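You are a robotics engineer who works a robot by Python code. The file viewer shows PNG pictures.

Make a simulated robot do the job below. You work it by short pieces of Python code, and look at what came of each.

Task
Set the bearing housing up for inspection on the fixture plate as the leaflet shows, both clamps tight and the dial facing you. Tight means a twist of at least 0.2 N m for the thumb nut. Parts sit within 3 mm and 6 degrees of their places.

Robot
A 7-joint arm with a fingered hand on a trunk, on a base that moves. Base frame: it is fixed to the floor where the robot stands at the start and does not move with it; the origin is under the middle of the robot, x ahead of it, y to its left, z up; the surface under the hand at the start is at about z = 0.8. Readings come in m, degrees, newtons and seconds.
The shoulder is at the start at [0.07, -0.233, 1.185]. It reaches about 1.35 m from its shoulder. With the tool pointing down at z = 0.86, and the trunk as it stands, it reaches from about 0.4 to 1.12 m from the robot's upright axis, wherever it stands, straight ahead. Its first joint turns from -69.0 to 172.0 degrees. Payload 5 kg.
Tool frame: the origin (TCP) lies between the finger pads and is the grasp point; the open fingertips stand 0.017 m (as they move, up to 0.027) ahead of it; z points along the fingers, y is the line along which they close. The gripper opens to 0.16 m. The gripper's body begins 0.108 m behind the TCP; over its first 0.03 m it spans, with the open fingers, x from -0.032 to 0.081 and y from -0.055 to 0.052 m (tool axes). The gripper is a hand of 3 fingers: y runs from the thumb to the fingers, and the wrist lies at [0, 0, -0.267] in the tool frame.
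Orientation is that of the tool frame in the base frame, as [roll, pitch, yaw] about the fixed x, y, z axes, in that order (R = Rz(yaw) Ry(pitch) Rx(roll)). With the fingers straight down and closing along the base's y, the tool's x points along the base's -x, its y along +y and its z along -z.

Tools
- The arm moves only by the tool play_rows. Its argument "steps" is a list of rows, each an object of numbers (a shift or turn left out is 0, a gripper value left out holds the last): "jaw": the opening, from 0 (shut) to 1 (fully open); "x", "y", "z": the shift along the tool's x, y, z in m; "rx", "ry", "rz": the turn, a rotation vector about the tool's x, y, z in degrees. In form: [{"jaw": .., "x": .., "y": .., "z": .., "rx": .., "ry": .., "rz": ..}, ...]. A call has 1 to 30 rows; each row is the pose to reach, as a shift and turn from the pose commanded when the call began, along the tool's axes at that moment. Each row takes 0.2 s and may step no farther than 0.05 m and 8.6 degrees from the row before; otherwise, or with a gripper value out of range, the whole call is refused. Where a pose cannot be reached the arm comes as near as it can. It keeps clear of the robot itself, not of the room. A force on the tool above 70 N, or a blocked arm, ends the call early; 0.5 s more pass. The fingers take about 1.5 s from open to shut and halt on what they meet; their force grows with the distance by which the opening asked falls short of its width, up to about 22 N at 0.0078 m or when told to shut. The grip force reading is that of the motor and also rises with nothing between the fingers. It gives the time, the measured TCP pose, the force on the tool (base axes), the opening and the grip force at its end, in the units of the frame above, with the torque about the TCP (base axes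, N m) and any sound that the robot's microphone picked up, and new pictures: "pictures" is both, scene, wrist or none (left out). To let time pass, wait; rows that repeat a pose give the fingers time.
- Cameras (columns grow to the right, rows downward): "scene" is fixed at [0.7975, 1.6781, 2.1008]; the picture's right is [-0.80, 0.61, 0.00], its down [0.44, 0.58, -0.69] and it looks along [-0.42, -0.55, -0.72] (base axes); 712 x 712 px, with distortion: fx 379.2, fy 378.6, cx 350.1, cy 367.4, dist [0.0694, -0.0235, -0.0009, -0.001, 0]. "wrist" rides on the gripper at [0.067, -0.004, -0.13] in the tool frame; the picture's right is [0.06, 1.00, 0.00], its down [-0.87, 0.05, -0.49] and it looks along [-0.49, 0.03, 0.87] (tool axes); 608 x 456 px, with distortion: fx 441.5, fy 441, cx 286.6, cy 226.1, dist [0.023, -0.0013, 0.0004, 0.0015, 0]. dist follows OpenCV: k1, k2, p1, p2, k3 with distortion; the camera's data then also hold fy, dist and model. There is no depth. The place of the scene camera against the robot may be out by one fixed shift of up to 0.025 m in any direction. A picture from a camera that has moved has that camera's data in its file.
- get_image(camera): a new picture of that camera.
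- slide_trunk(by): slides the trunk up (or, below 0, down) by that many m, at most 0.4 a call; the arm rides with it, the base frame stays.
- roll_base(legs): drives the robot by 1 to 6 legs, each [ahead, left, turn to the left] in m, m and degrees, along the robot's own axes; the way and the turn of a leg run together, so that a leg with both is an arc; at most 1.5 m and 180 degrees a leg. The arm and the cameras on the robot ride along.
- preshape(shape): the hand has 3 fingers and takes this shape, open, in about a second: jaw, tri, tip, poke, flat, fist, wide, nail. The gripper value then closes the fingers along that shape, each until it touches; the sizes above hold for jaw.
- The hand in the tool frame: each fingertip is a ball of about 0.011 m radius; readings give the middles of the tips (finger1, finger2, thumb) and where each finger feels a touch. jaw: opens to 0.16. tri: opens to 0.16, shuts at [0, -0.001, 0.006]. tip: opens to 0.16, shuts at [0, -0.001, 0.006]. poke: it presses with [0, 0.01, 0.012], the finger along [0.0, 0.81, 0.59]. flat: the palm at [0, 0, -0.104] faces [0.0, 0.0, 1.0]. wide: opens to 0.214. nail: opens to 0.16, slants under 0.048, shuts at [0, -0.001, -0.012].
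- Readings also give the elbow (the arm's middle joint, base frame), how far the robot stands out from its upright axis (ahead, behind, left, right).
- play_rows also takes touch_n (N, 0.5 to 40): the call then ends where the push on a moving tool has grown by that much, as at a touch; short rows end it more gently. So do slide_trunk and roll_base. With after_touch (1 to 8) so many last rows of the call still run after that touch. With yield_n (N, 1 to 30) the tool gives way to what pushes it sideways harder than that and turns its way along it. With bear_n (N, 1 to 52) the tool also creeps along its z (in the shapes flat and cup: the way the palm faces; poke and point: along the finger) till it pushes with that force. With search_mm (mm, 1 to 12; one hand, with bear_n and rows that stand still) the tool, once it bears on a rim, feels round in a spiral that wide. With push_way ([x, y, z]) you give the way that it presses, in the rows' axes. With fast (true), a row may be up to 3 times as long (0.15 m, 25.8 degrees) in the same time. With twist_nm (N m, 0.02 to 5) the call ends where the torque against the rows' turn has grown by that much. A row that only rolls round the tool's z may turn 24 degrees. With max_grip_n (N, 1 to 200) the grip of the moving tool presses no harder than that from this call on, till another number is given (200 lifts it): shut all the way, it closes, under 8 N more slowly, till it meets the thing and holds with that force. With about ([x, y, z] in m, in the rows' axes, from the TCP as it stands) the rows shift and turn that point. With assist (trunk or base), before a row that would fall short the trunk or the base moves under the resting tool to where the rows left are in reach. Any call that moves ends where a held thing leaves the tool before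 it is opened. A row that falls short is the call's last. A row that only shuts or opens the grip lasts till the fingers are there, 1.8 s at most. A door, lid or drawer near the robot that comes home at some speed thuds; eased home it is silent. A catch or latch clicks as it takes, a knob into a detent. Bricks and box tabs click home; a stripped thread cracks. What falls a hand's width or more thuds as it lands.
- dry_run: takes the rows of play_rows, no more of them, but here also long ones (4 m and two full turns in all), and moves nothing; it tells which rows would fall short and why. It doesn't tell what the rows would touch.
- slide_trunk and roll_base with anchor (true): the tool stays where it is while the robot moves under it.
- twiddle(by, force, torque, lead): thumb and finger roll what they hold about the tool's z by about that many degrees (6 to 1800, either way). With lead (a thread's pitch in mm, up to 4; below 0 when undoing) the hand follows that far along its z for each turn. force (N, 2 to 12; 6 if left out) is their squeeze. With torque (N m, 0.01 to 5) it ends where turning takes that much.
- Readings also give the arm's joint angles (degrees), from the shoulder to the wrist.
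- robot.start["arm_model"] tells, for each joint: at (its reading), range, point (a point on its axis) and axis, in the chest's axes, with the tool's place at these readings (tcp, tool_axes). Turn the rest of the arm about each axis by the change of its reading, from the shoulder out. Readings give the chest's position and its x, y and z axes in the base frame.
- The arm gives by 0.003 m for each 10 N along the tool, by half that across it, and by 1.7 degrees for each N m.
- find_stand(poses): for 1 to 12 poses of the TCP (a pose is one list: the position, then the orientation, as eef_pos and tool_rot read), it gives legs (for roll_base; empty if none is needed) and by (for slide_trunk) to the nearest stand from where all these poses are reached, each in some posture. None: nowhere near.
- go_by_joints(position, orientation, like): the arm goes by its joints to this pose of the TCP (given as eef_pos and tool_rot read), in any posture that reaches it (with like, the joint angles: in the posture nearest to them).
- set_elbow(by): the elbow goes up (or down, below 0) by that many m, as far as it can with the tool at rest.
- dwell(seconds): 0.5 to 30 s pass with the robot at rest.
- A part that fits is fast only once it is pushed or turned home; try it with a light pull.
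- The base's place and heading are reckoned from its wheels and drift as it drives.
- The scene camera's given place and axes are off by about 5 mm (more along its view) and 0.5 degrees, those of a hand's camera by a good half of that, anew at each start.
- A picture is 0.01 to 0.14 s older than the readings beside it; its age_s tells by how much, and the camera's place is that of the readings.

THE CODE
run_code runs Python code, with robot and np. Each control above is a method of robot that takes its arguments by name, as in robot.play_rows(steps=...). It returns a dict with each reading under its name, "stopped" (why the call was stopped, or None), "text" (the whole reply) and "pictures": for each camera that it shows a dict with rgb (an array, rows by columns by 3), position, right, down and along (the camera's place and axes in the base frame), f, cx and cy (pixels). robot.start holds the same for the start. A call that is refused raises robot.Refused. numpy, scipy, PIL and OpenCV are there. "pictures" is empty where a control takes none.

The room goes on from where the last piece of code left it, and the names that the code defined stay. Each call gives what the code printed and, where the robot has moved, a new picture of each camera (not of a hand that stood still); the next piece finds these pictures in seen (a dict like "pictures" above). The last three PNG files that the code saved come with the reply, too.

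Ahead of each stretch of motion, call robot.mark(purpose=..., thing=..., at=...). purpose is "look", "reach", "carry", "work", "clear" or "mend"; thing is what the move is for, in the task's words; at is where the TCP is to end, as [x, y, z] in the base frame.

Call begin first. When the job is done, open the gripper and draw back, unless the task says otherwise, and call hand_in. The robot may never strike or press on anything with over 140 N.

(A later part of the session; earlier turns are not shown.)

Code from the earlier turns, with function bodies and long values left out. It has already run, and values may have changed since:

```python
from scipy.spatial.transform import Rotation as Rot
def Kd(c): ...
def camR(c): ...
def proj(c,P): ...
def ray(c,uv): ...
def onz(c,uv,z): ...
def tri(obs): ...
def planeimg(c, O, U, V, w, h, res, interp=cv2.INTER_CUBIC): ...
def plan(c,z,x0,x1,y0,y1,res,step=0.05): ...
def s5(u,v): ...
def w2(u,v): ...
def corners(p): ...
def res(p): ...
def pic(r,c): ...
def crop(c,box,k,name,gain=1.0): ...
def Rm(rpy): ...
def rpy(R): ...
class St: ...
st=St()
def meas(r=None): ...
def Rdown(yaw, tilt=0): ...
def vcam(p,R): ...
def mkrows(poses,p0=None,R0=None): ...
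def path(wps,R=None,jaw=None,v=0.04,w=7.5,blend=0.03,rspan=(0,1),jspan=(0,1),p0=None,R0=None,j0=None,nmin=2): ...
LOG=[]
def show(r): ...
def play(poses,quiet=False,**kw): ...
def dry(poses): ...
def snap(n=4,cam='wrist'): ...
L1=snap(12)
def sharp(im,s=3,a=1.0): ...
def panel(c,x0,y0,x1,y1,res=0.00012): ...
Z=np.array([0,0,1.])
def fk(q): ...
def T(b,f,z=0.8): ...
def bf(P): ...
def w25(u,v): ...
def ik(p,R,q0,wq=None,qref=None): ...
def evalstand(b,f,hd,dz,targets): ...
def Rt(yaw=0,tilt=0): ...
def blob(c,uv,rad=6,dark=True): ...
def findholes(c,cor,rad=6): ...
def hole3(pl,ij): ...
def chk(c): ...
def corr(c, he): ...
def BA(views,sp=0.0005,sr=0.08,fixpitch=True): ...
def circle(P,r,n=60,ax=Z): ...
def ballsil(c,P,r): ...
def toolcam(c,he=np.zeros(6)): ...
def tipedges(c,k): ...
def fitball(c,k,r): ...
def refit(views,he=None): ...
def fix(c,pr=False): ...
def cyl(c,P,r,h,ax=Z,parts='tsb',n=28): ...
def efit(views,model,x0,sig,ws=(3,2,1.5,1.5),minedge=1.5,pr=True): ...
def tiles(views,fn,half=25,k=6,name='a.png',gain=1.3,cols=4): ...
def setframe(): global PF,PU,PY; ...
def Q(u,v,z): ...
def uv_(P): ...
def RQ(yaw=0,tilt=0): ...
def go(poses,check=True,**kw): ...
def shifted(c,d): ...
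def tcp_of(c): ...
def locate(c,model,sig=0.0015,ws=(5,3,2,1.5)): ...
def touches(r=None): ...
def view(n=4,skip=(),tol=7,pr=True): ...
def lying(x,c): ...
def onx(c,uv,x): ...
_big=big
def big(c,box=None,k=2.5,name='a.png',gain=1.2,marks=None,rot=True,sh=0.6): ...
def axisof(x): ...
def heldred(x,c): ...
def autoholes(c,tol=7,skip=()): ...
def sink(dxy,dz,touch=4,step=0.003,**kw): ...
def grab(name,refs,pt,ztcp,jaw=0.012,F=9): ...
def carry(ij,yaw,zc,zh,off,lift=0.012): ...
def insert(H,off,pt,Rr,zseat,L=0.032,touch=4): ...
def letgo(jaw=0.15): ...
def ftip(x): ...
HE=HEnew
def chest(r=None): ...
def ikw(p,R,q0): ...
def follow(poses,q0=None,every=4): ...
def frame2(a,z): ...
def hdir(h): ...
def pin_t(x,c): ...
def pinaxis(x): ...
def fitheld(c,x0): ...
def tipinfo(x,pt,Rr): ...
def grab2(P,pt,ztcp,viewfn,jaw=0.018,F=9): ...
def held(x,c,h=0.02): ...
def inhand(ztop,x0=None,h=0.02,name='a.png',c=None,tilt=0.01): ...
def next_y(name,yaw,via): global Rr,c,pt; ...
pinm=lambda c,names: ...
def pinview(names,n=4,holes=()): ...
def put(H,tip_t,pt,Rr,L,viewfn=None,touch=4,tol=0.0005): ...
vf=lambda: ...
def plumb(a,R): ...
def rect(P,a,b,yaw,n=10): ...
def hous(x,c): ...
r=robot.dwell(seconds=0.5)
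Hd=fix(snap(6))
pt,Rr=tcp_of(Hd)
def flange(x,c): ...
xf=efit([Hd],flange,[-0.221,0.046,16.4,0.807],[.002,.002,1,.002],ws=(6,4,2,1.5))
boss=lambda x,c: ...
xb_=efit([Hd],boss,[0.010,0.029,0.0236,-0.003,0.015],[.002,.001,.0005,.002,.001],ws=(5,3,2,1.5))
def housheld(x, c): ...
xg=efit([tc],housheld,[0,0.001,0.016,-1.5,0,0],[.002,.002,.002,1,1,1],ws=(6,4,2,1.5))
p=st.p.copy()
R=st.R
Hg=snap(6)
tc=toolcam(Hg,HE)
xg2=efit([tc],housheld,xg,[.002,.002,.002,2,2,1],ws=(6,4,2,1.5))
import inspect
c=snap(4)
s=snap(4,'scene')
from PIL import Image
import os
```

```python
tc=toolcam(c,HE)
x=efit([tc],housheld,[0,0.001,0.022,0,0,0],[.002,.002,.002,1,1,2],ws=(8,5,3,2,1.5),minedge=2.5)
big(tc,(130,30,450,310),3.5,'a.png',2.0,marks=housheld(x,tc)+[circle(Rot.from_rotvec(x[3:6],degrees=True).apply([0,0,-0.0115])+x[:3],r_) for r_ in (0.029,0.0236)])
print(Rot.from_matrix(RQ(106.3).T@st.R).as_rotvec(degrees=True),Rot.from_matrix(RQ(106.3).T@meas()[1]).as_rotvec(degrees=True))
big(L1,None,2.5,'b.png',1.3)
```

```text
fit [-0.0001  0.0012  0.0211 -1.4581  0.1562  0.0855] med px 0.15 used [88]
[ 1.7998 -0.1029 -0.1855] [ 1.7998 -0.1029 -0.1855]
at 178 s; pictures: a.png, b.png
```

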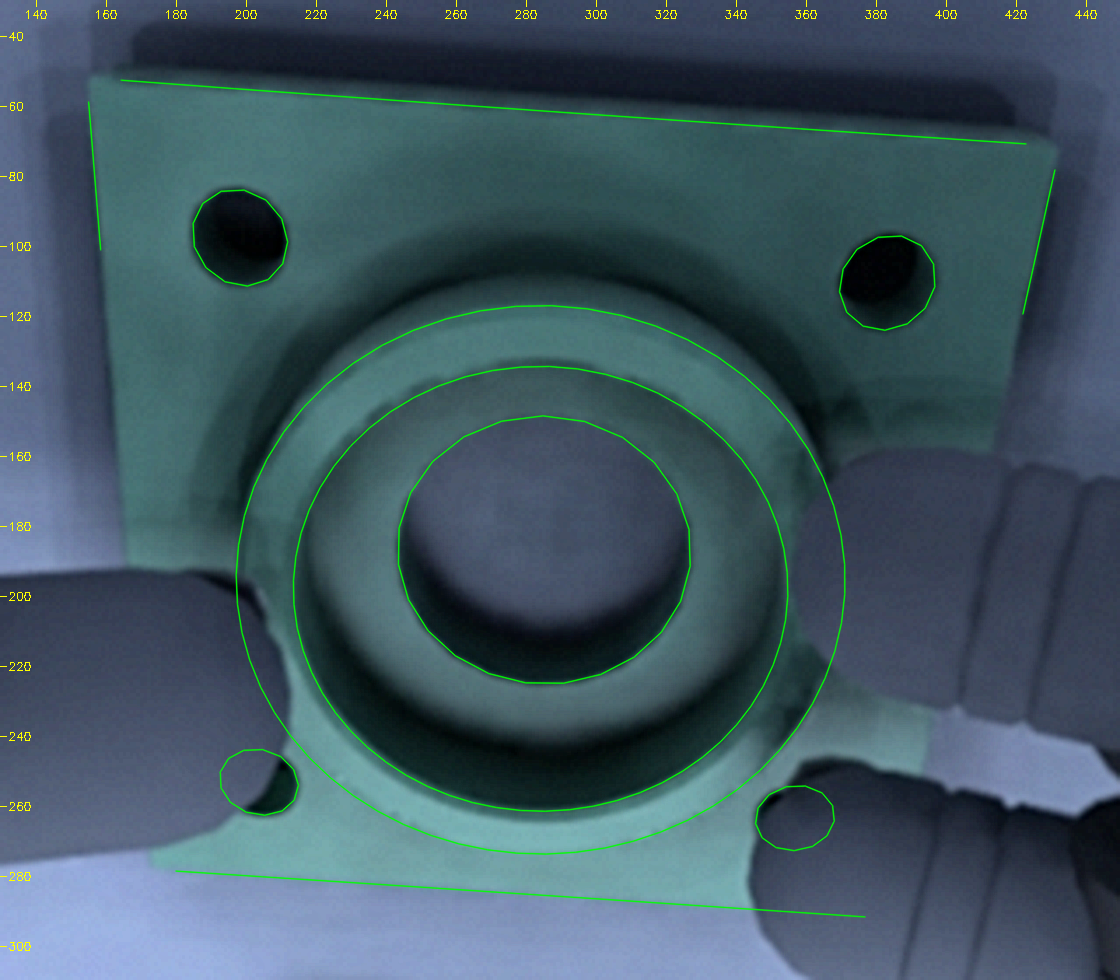

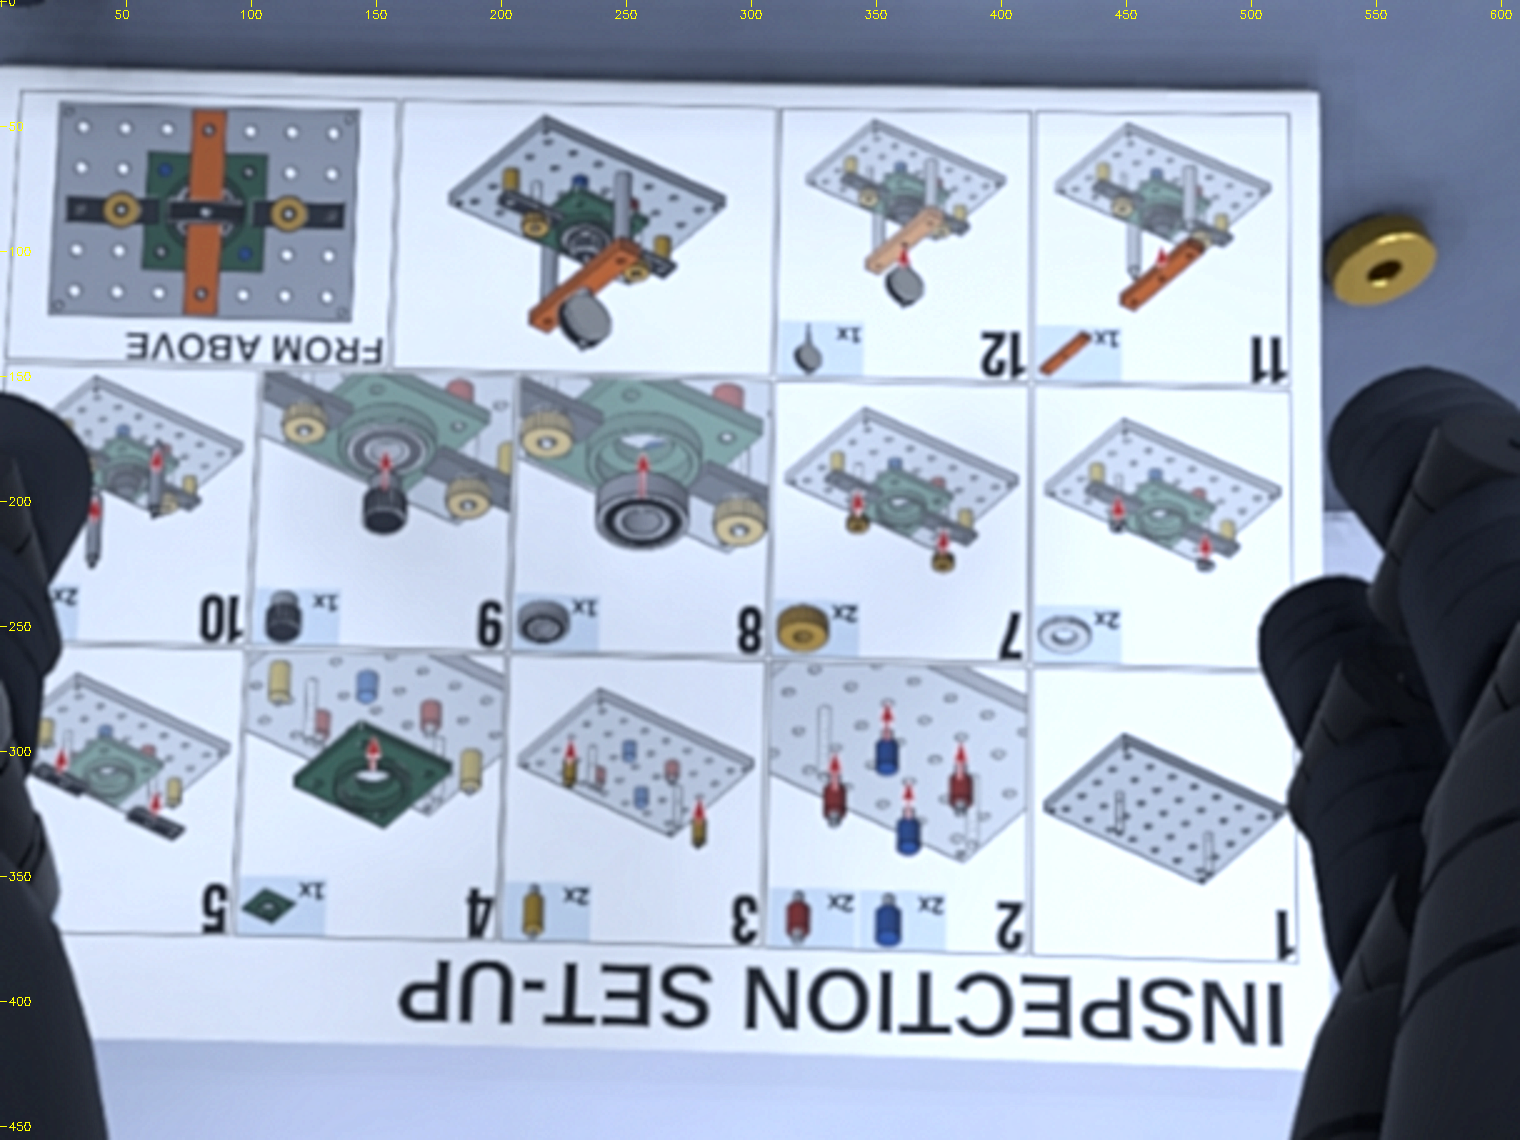

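```python
XH0=x.copy()
M=Rot.from_rotvec(x[3:6],degrees=True).as_matrix()
def arc(r,z,a0,a1,n=16):
    t=np.radians(np.linspace(a0,a1,n));return np.c_[r*np.cos(t),r*np.sin(t),np.full(n,z)]
def bossm(y,c):
    h,ro,ri=y
    return [l@M.T+XH0[:3] for l in [arc(ro,-h,-50,50),arc(ro,-h,140,220),arc(ri,-h,-60,60),arc(ri,-h,130,230)]]
y=efit([tc],bossm,[0.010,0.029,0.0236],[.002,.001,.001],ws=(3,2,1.5),minedge=1.0)
big(tc,(180,90,390,290),5,'a.png',2.5,marks=bossm(y,tc))
big(tc,(180,90,390,290),5,'b.png',2.5)
```

```text
fit [0.0109 0.029  0.0238] med px 0.15 used [62]
at 178 s; pictures: a.png, b.png
```

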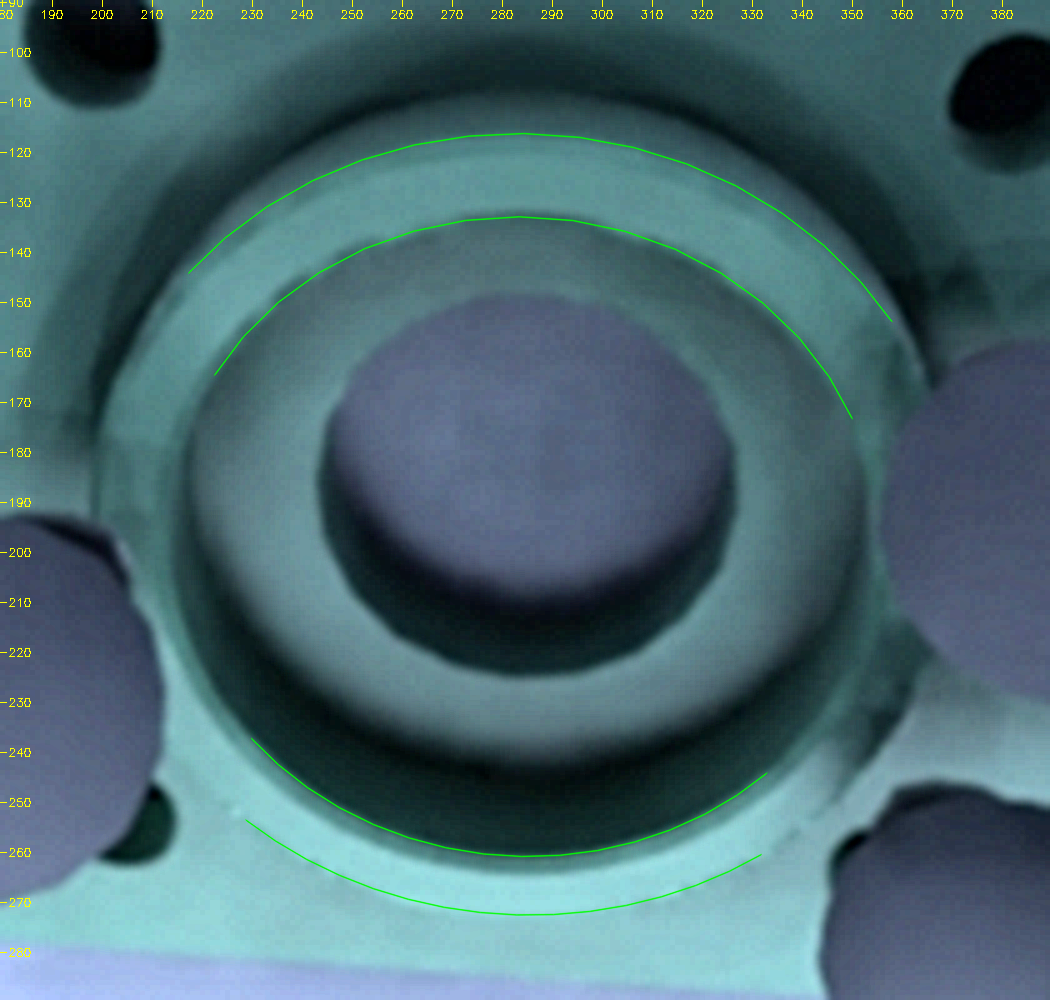

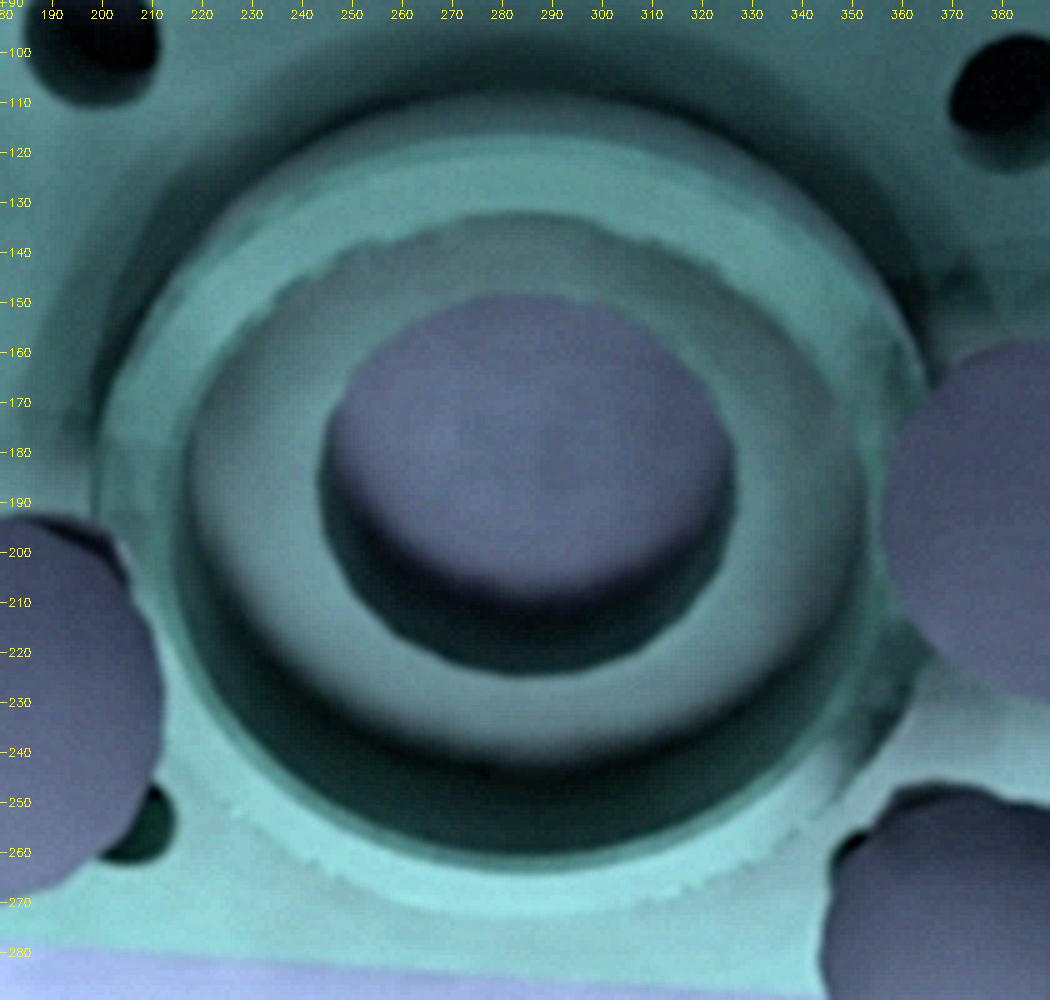

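```python
print(len(LOG))
for r in LOG[-75:]:
    t=r['text']
    L=[l for l in t.split('\n') if 'touch' in l or 'stop' in l]
    if L: print(r['time'],r['shape'],np.round(uv_(r['eef_pos']),4),r['gripper_width'],r['ft_force'],r['fingertips'],L)
print(LOG[-1].keys())
```

```text
49]] ['touch: [[0.0175, 0.0223, 0.0201], -, -]', "stopped in row 6: the force on the tool changed by as much as was asked; the commanded pose now lies on the row's line, as far along as the tool got"]
77.0 tip [0.0503 0.1713 0.833 ] 0.0072 [0.1, -0.7, 2.9] [[0.0148, 0.0143, 0.0075], [-0.0146, 0.0148, 0.0075], [0.0004, -0.0165, 0.0044]] ['touch: [[0.0162, 0.0055, 0.0093], [-0.0134, 0.0055, 0.0084], [0.0002, -0.0145, 0.0126]]']
78.7 tip [0.0493 0.1722 0.8418] 0.0001 [0.8, 0.0, 1.1] [[0.015, 0.0085, 0.0065], [-0.0146, 0.0095, 0.0058], [0.0011, -0.0115, 0.0046]] ['touch: [[0.0148, 0.0068, 0.0187], [-0.0137, 0.0029, 0.0139], [-0.0007, -0.005, 0.013]]', 'stopped in row 5: the held thing left the tool; the commanded pose is now the measured one']
86.2 nail [0.05   0.1729 0.8128] 0.0277 [1.8, -0.8, -0.4] [[0.0151, 0.024, -0.0121], [-0.015, 0.0241, -0.0124], [0.0003, -0.0253, -0.0125]] ["stopped in row 5: the force on the tool changed by as much as was asked; the commanded pose now lies on the row's line, as far along as the tool got"]
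87.7 nail [0.0495 0.1729 0.8123] 0.0113 [-0.4, -0.3, 3.0] [[0.0149, 0.0131, -0.0119], [-0.0143, 0.0151, -0.0115], [0.0001, -0.0204, -0.0129]] ['touch: [[0.0164, 0.0092, -0.0054], [-0.0139, 0.0082, -0.0071], [-0.0008, -0.0116, -0.0089]]']
88.6 nail [0.05   0.1733 0.8203] 0.0099 [-0.3, 0.2, -0.4] [[0.0149, 0.014, -0.0121], [-0.0147, 0.0143, -0.0114], [-0.0007, -0.0179, -0.0139]] ['touch: [[0.0157, 0.0055, -0.0105], [-0.0143, 0.0054, -0.0094], [-0.0008, -0.0092, -0.012]]']
92.9 nail [0.2106 0.0476 0.807 ] 0.0099 [0.8, 0.5, -0.7] [[0.0149, 0.014, -0.0121], [-0.0147, 0.0143, -0.0114], [-0.0007, -0.0179, -0.0139]] ['touch: [[0.016, 0.005, -0.0104], [-0.0144, 0.005, -0.0107], [-0.0012, -0.0085, -0.0113]]']
94.9 nail [0.2114 0.0447 0.798 ] 0.01 [0.4, 0.9, 2.6] [[0.0149, 0.014, -0.0121], [-0.0147, 0.0143, -0.0114], [-0.0007, -0.0179, -0.0139]] ['touch: [[0.0153, 0.0049, -0.0097], [-0.0147, 0.007, -0.0077], [-0.0008, -0.0086, -0.0116]]', "stopped in row 6: the force on the tool changed by as much as was asked; the commanded pose now lies on the row's line, as far along as the tool got"]
96.4 nail [0.2111 0.0455 0.7997] 0.0295 [-0.9, 0.1, 2.4] [[0.0151, 0.024, -0.0122], [-0.0146, 0.0251, -0.012], [-0.0004, -0.029, -0.0132]] ['touch: [-, [-0.0192, 0.0194, -0.0014], [-0.0001, -0.0295, -0.0009]]']
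97.3 nail [0.2116 0.0464 0.8   ] 0.026 [0.0, 1.4, 0.1] [[0.0151, 0.024, -0.0122], [-0.015, 0.0239, -0.0117], [-0.0001, -0.0248, -0.0131]] ['stopped in row 2: the held thing left the tool; the commanded pose is now the measured one']
104.7 nail [0.199  0.0482 0.7988] 0.0271 [-0.1, -0.1, 0.3] [[0.0151, 0.024, -0.0122], [-0.015, 0.0239, -0.0117], [0.0002, -0.0259, -0.0129]] ["stopped in row 4: the force on the tool changed by as much as was asked; the commanded pose now lies on the row's line, as far along as the tool got"]
106.4 nail [0.1992 0.0483 0.7989] 0.0069 [0.5, -0.2, 2.3] [[0.015, 0.0092, -0.0115], [-0.0156, 0.0135, -0.0111], [-0.0002, -0.018, -0.0129]] ['touch: [-, [-0.0128, 0.0096, -0.0054], [-0.003, -0.013, -0.0067]]']
107.9 nail [0.2009 0.0469 0.8066] 0.0049 [-0.6, -0.9, -0.5] [[0.0154, 0.0084, -0.0133], [-0.0143, 0.0144, -0.0123], [0.0005, -0.0164, -0.0136]] ['touch: [-, [-0.0108, 0.0064, -0.0109], [-0.0045, -0.0077, -0.0107]]']
112.6 nail [ 0.0207 -0.0556  0.8571] 0.0039 [0.4, -0.4, -1.1] [[0.015, 0.0074, -0.0128], [-0.0158, 0.0129, -0.0124], [0.0001, -0.0157, -0.0131]] ['touch: [-, [-0.0104, 0.0055, -0.0118], [-0.0048, -0.0079, -0.0113]]']
114.1 nail [ 0.0187 -0.0546  0.8454] 0.0039 [0.3, -0.5, -0.1] [[0.015, 0.0074, -0.0128], [-0.0158, 0.0129, -0.0124], [0.0001, -0.0157, -0.0131]] ['touch: [-, [-0.0107, 0.0075, -0.0111], [-0.0046, -0.0075, -0.0113]]']
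115.8 nail [ 0.0167 -0.0536  0.8386] 0.0039 [1.1, -1.0, 0.8] [[0.015, 0.0074, -0.0128], [-0.0158, 0.0129, -0.0124], [0.0001, -0.0157, -0.0131]] ['touch: [-, [-0.0111, 0.0055, -0.0117], [-0.0047, -0.0085, -0.0109]]']
118.2 nail [ 0.02   -0.0576  0.8337] 0.0036 [-0.8, -0.2, 3.1] [[0.015, 0.0074, -0.0128], [-0.0158, 0.0129, -0.0124], [0.0001, -0.0157, -0.0131]] ['touch: [-, [-0.0111, 0.0066, -0.0085], [-0.0057, -0.0089, -0.009]]', "stopped in row 9: the force on the tool changed by as much as was asked; the commanded pose now lies on the row's line, as far along as the tool got"]
133.1 tip [ 0.0323 -0.0631  0.8378] 0.0052 [-0.5, 0.2, -0.1] [[0.0149, 0.0117, 0.005], [-0.0144, 0.0135, 0.0056], [-0.0008, -0.0129, 0.0038]] ['touch: [[0.007, 0.0082, 0.0049], [-0.008, 0.0099, 0.0065], [0.0015, -0.0023, 0.0035]]']
134.8 tip [ 0.0352 -0.0329  0.8549] 0.0036 [-0.2, -0.3, -0.1] [[0.0148, 0.0107, 0.0062], [-0.0144, 0.0135, 0.0056], [-0.0008, -0.0129, 0.0038]] ['touch: [[0.0072, 0.0083, 0.0062], [-0.0077, 0.0083, 0.0054], [0.0015, -0.0027, 0.0045]]']
136.2 tip [ 0.0347 -0.0344  0.8478] 0.0036 [0.2, -0.6, 0.6] [[0.0153, 0.01, 0.0046], [-0.0144, 0.0135, 0.0056], [-0.0008, -0.0129, 0.0038]] ['touch: [[0.0073, 0.0075, 0.0054], [-0.0086, 0.0089, 0.0057], [0.0, -0.0019, 0.0049]]', "stopped in row 4: the force on the tool changed by as much as was asked; the commanded pose now lies on the row's line, as far along as the tool got"]
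138.4 tip [ 0.0339 -0.0349  0.8375] 0.0028 [0.5, -1.1, 1.5] [[0.0156, 0.0099, 0.0056], [-0.0146, 0.0119, 0.0058], [-0.0008, -0.0129, 0.0038]] ['touch: [[0.0071, 0.0068, 0.0057], [-0.0076, 0.0089, 0.0064], [-0.0003, -0.0019, 0.0059]]', "stopped in row 7: the force on the tool changed by as much as was asked; the commanded pose now lies on the row's line, as far along as the tool got"]
146.1 tip [-0.0842  0.2079  0.8454] 0.0025 [-0.1, -0.5, 0.6] [[0.0148, 0.0117, 0.0057], [-0.0152, 0.0121, 0.0061], [0.0, -0.0133, 0.0047]] ['touch: [[0.0067, 0.0089, 0.0058], [-0.0071, 0.008, 0.0058], [0.0, -0.0039, 0.0051]]']
148.8 tip [-0.0885  0.0062  0.8645] 0.002 [-0.1, 0.6, 0.3] [[0.0148, 0.0117, 0.0057], [-0.0152, 0.0121, 0.0061], [0.0001, -0.0119, 0.0043]] ['touch: [[0.0071, 0.009, 0.006], [-0.0071, 0.0074, 0.0058], [0.0006, -0.0028, 0.0052]]']
149.7 tip [-0.0904  0.0036  0.8579] 0.002 [-0.2, -0.6, 1.1] [[0.0148, 0.0117, 0.0057], [-0.0152, 0.0121, 0.0061], [0.0001, -0.0119, 0.0043]] ['touch: [[0.0069, 0.0081, 0.0056], [-0.0069, 0.0065, 0.0062], [0.0, -0.0023, 0.0056]]']
151.5 tip [-0.0902  0.004   0.8447] 0.0019 [-0.5, 0.7, 0.8] [[0.0145, 0.0107, 0.0054], [-0.0154, 0.0104, 0.006], [0.0001, -0.0119, 0.0043]] ['touch: [[0.0079, 0.0083, 0.0062], [-0.0079, 0.0069, 0.0058], [-0.0006, -0.0014, 0.0055]]', "stopped in row 5: the force on the tool changed by as much as was asked; the commanded pose now lies on the row's line, as far along as the tool got"]
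161.9 tip [0.0909 0.0065 0.8657] 0.004 [0.0, 0.4, -1.0] [[0.0152, 0.0075, 0.005], [-0.0151, 0.0141, 0.0065], [0.0001, -0.0117, 0.0033]] ['touch: [[0.0065, 0.0052, 0.0065], [-0.0088, 0.0081, 0.0051], [-0.0011, -0.0036, 0.0048]]']
162.8 tip [0.0898 0.0058 0.8602] 0.0034 [0.3, -0.2, -0.2] [[0.0152, 0.0075, 0.005], [-0.0151, 0.0141, 0.0065], [0.0001, -0.0117, 0.0033]] ['touch: [[0.0059, 0.0046, 0.0061], [-0.0087, 0.009, 0.0046], [-0.0011, -0.003, 0.0035]]']
164.5 tip [0.0899 0.0068 0.8437] 0.0023 [-0.9, 0.5, 1.5] [[0.0146, 0.0066, 0.0066], [-0.0151, 0.0141, 0.0065], [-0.0009, -0.0128, 0.0045]] ['touch: [[0.0056, 0.0068, 0.0058], [-0.0082, 0.0093, 0.0061], [-0.0009, -0.0028, 0.0057]]']
174.4 nail [-0.2185  0.0464  0.8279] 0.0719 [-0.4, -0.5, 1.4] [[0.0145, 0.0468, 0.0062], [-0.015, 0.0462, 0.0055], [0.0003, -0.0479, 0.0055]] ['touch: [-, [-0.0144, 0.0445, 0.0158], -]', "stopped in row 6: the force on the tool changed by as much as was asked; the commanded pose now lies on the row's line, as far along as the tool got"]
dict_keys(['stopped', 'text', 'time', 'eef_pos', 'tool_rot', 'ft_force', 'mean force', 'wrist_torque', 'gripper_width', 'finger_force', 'shape', 'fingertips', 'joint angles', 'elbow', "joints allow a turn about the tool's z of", 'trunk travel left (down, up)', 'robot x, y, heading', 'stands out', 'chest position', 'chest axes', 'pictures'])
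at 178 s; pictures: none, as the robot has not moved
```

```python
st.thing='bearing housing'
Rh=st.R@Rot.from_rotvec([-1.46,0.15,0.08],degrees=True).as_matrix()
p_h=st.p+st.R@np.array([-0.0001,0.0012,0.0211])   # flange top middle, in commanded terms
pg=p_h-Rh@np.array([0,0.002,0.0])
robot.mark(purpose='mend',thing=st.thing,at=(pg+Z*0.019).tolist())
go([(pg+Z*0.026,Rh),(pg+Z*0.030,Rh)],quiet=True)
st.r=robot.preshape(shape='jaw');st.jaw=1.0
r=go([(pg+Z*0.030,Rh,0.43),(pg+Z*0.026,Rh,0.43)],max_grip_n=200)
print(r['fingertips'],r['gripper_width'])
c=snap(4);tc=toolcam(c,HE)
x=efit([tc],housheld,[0,0.002,0.026,0,0,0],[.002,.002,.002,1,1,2],ws=(8,5,3,2,1.5),minedge=2.5)
big(tc,None,2,'a.png',2.0,marks=housheld(x,tc))
```

```text
t 182.6 stop None | p [0.673, 0.1656, 0.8344] rot [-179.3, 0.2, -104.2] F [-0.8, -1.0, -1.0] T [0.02, -0.03, -0.06] w 0.0682 ff 0.1
    joint angles: [78.7, 14.8, -117.5, 111.7, -65.1, -22.0, -12.3] | joints allow a turn about the tool's z of: [190.0, -170.0]
    tcp [-0.2215  0.0463  0.8344] cmd [-0.2192  0.0465  0.8359] elbow [0.1486 0.1372 1.372 ]
[[0.015, 0.0453, 0.0061], [-0.0151, 0.0449, 0.0058], [-0.0005, -0.0457, 0.0049]] 0.0682
fit [ 0.0005  0.0013  0.0252 -0.5143  0.1092  0.0657] med px 0.16 used [105]
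at 183 s; pictures: scene, wrist, a.png
```

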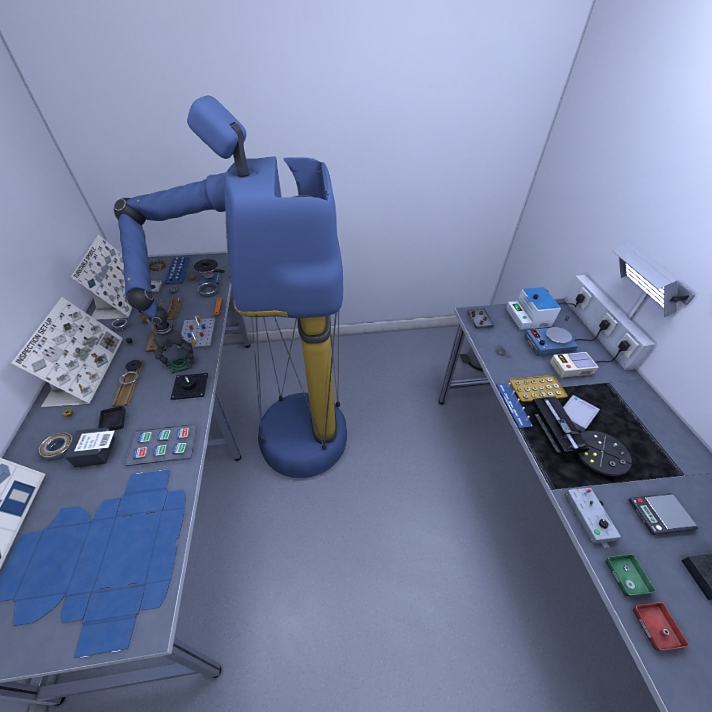

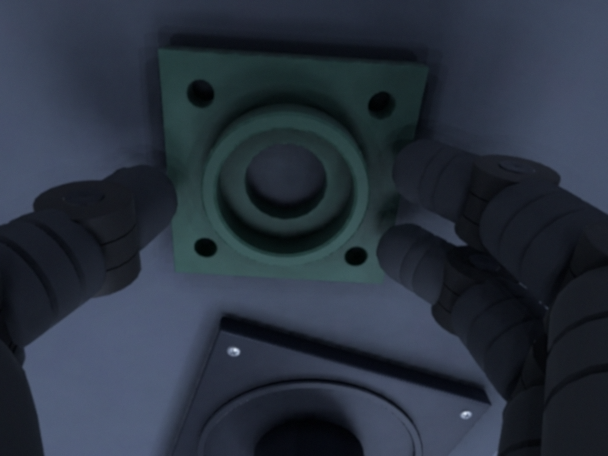

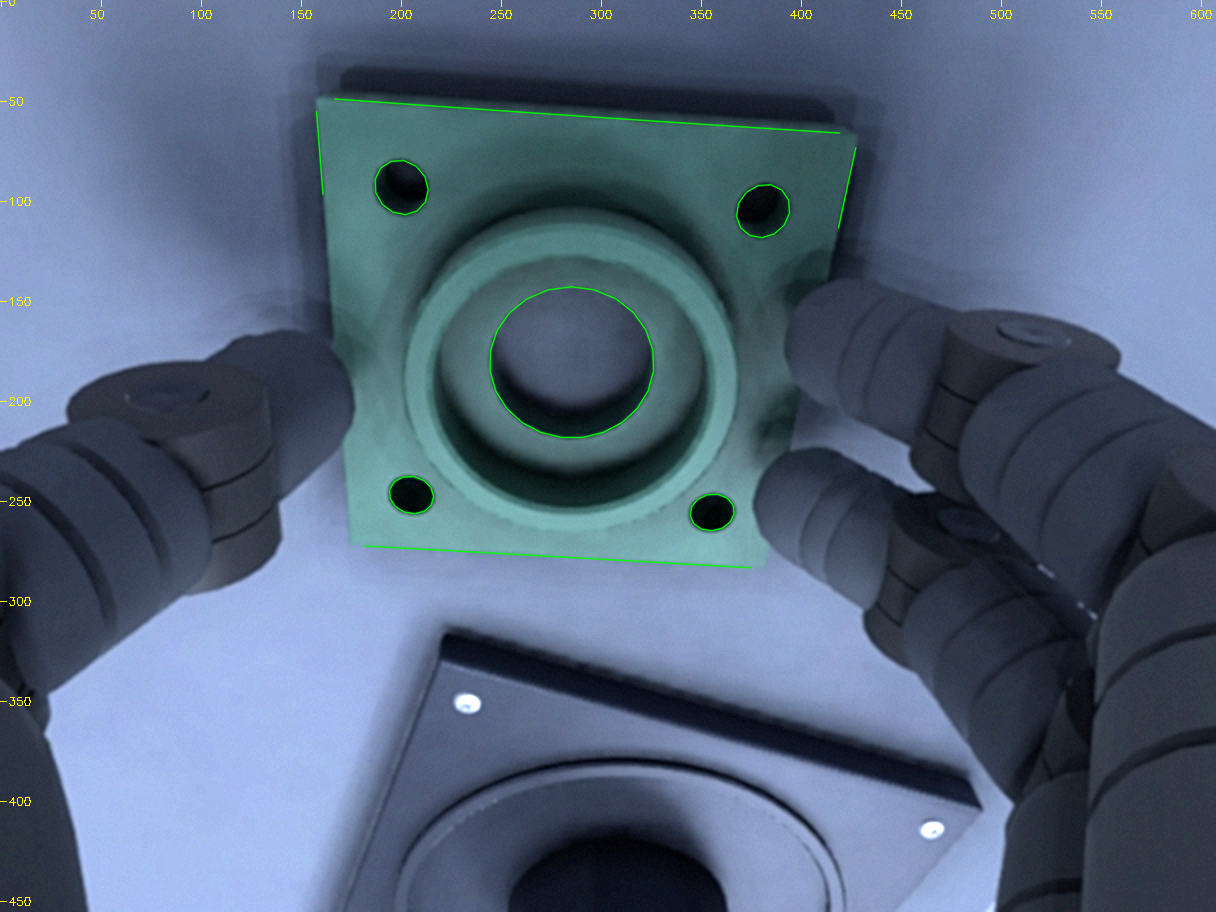

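```python
robot.mark(purpose='reach',thing=st.thing,at=(st.p-Z*0.008).tolist())
p0=st.p.copy()
r=go([(p0-Z*0.001,st.R,0.36),(p0-Z*0.002,st.R,0.36),(p0-Z*0.003,st.R,0.36)]+[(p0-Z*d,st.R) for d in (0.0045,0.006,0.0075,0.009,0.0105)],touch_n=3)
print(r['text'])
c=snap(4);tc=toolcam(c,HE)
x=efit([tc],housheld,[0,0.001,0.018,0,0,0],[.002,.002,.002,1,1,2],ws=(8,5,3,2,1.5),minedge=2.5)
big(tc,None,2,'a.png',2.0,marks=housheld(x,tc))
```

```text
t 184.8 stop stopped in row 7: the force on the tool changed by as much as was asked; the commanded pose now lies on the row's line, as far along as the tool got | p [0.6742, 0.164, 0.8292] rot [-179.4, 0.1, -104.2] F [-0.6, 0.5, 1.0] T [0.03, 0.05, -0.01] w 0.0578 ff 0.1
    touch: [[0.016, 0.0385, 0.0187], -, -] | joint angles: [78.4, 14.8, -117.6, 111.2, -64.9, -22.1, -12.9] | joints allow a turn about the tool's z of: [190.0, -170.0] | stopped in row 7: the force on the tool changed by as much as was asked; the commanded pose now lies on the row's line, as far along as the tool got
    tcp [-0.2207  0.0481  0.8292] cmd [-0.2207  0.0481  0.8292] elbow [0.1549 0.1355 1.3675]
time: 184.8
eef_pos: [0.6742, 0.164, 0.8292]
tool_rot: [-179.4, 0.1, -104.2]
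ft_force: [-0.6, 0.5, 1.0]
wrist_torque: [0.03, 0.05, -0.01]
gripper_width: 0.0578
finger_force: 0.1
shape: jaw
fingertips: [[0.0152, 0.039, 0.006], [-0.0144, 0.0405, 0.0056], [-0.0001, -0.0403, 0.0047]]
touch: [[0.016, 0.0385, 0.0187], -, -]
joint angles: [78.4, 14.8, -117.6, 111.2, -64.9, -22.1, -12.9]
elbow: [0.5489, -0.2038, 1.3675]
joints allow a turn about the tool's z of: [190.0, -170.0]
trunk travel left (down, up): [-0.886, 0.054]
robot x, y, heading: [0.2086, 0.4086, -31.5]
stands out: [0.699, 0.28, 0.28, 0.432]
chest position: [0.2162, 0.4011, 1.4956]
chest axes: [[0.8531, -0.5218, -0.0045], [0.5218, 0.8531, 0.0022], [0.0027, -0.0042, 1.0]]
stopped in row 7: the force on the tool changed by as much as was asked; the commanded pose now lies on the row's line, as far along as the tool got
fit [-0.0008  0.002   0.0203 -0.4839 -0.0417  0.0286] med px 0.16 used [101]
at 185 s; pictures: scene, wrist, a.png
```

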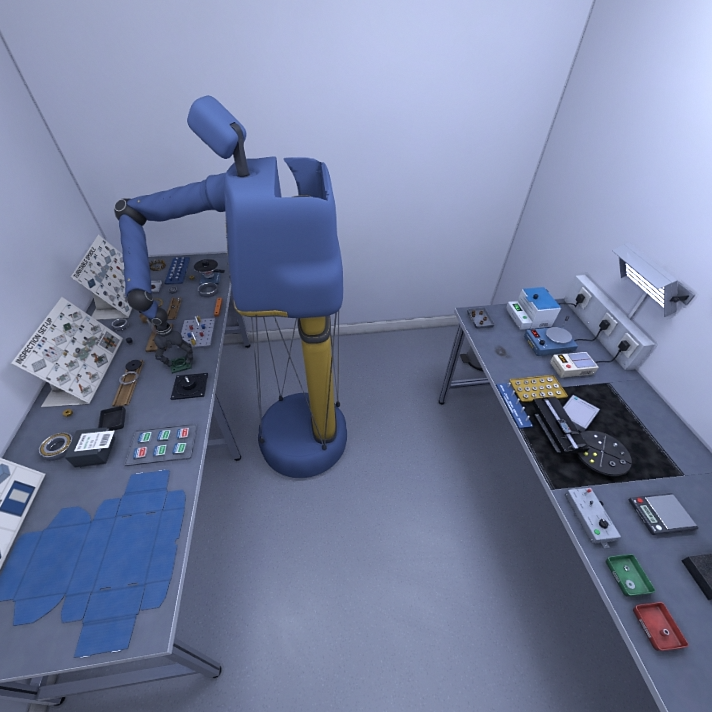

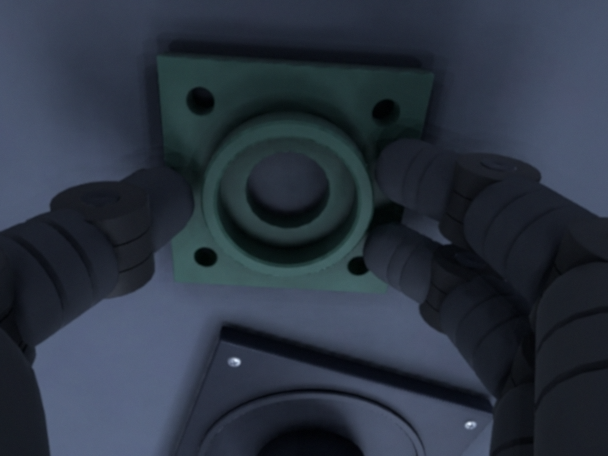

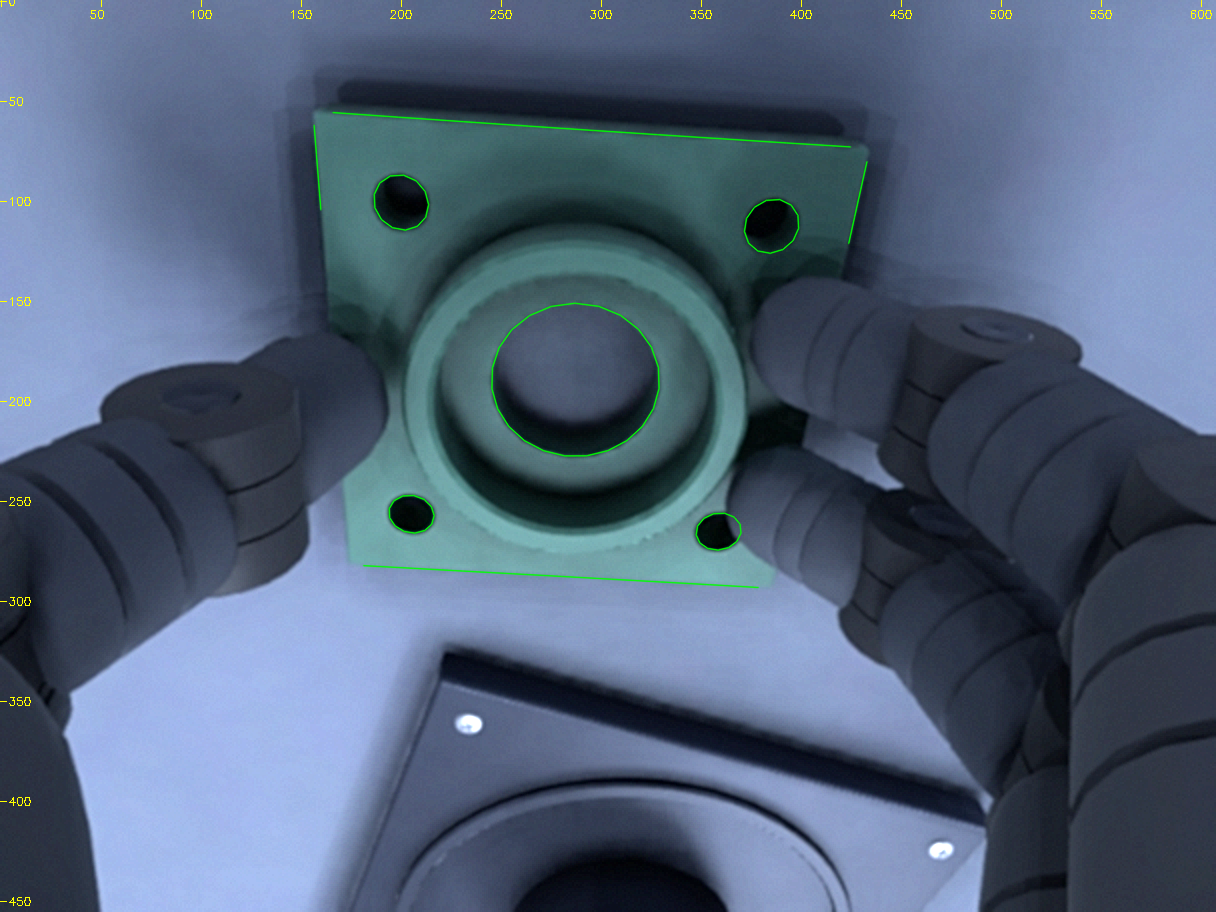

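```python
R1=st.R@Rot.from_rotvec([-1.1,0,0],degrees=True).as_matrix()
p0=st.p-Z*0.0008
r=go([(p0,R1),(p0,R1),(p0,R1),(p0,R1)],bear_n=5,check=False)
print(r['fingertips'])
r=go([(st.p,st.R,0.0),(st.p,st.R,0.0)],bear_n=4,max_grip_n=16,check=False)
print(r['fingertips'])
c=snap(4);tc=toolcam(c,HE)
x=efit([tc],housheld,[0,0.001,0.019,0,0,0],[.002,.002,.002,1,1,2],ws=(8,5,3,2,1.5),minedge=2.5)
robot.mark(purpose='carry',thing=st.thing,at=Q(0,0,0.8423+0.019).tolist())
r=go([(st.p+Z*0.003,st.R),(st.p+Z*0.007,st.R),(st.p+Z*0.010,st.R)])
print(r['fingertips'],r['ft_force'])
c=snap(4);tc=toolcam(c,HE)
x=efit([tc],housheld,x,[.002,.002,.002,1,1,2],ws=(8,5,3,2,1.5),minedge=2.5)
big(tc,None,2,'a.png',2.0,marks=housheld(x,tc))
```

```text
t 185.9 stop None | p [0.6733, 0.1628, 0.8274] rot [179.1, 0.0, -104.4] F [-1.4, -0.8, 7.2] T [0.07, 0.29, 0.05] w 0.0588 ff 0.0
    mean force: [-0.36, -0.13, 3.99] | touch: [[0.0158, 0.0392, 0.018], [-0.0153, 0.0393, 0.0187], -] | joint angles: [78.3, 14.7, -117.3, 110.2, -65.2, -20.2, -13.6] | joints allow a turn about the tool's z of: [190.0, -170.0]
    tcp [-0.2192  0.0479  0.8274] cmd [-0.2192  0.0479  0.8274] elbow [0.1514 0.1373 1.3669]
[[0.0149, 0.0405, 0.0053], [-0.0144, 0.0405, 0.0056], [-0.0001, -0.0403, 0.0047]]
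t 187.1 stop None | p [0.6736, 0.1628, 0.8276] rot [179.5, 0.0, -104.2] F [-1.2, -0.8, 1.6] T [0.0, 0.04, -0.01] w 0.0513 ff 15.8
    mean force: [-1.17, -0.15, 2.44] | touch: [[0.0128, 0.0299, 0.009], [-0.0114, 0.0306, 0.0091], [-0.0001, -0.0361, 0.0155]] | joint angles: [78.3, 14.8, -117.4, 110.3, -65.1, -20.4, -13.6] | joints allow a turn about the tool's z of: [190.0, -170.0]
    tcp [-0.2194  0.0482  0.8276] cmd [-0.2194  0.0482  0.8276] elbow [0.1514 0.1373 1.3669]
[[0.0142, 0.0358, 0.0063], [-0.0152, 0.037, 0.0063], [-0.0003, -0.0353, 0.0049]]
fit [-0.0014  0.0027  0.0192  0.6881  0.009   0.0131] med px 0.13 used [96]
t 188.2 stop None | p [0.6714, 0.1632, 0.836] rot [179.5, 0.1, -104.2] F [-1.9, 0.5, 1.6] T [0.0, 0.02, 0.0] w 0.0388 ff 15.8
    touch: [[0.0091, 0.0282, 0.0172], [-0.0089, 0.0274, 0.0175], [-0.0009, -0.0278, 0.0165]] | joint angles: [78.9, 14.9, -117.0, 111.3, -65.7, -20.3, -12.7] | joints allow a turn about the tool's z of: [190.0, -170.0]
    tcp [-0.2186  0.0461  0.836 ] cmd [-0.2194  0.0482  0.8376] elbow [0.1555 0.1389 1.3742]
[[0.0153, 0.0302, 0.0054], [-0.0151, 0.0305, 0.0068], [-0.0003, -0.0258, 0.0039]] [-1.9, 0.5, 1.6]
fit [ 0.0001  0.0018  0.0176 -2.2723 -7.7408 -0.6579] med px 0.19 used [63]
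at 188 s; pictures: scene, wrist, a.png
```

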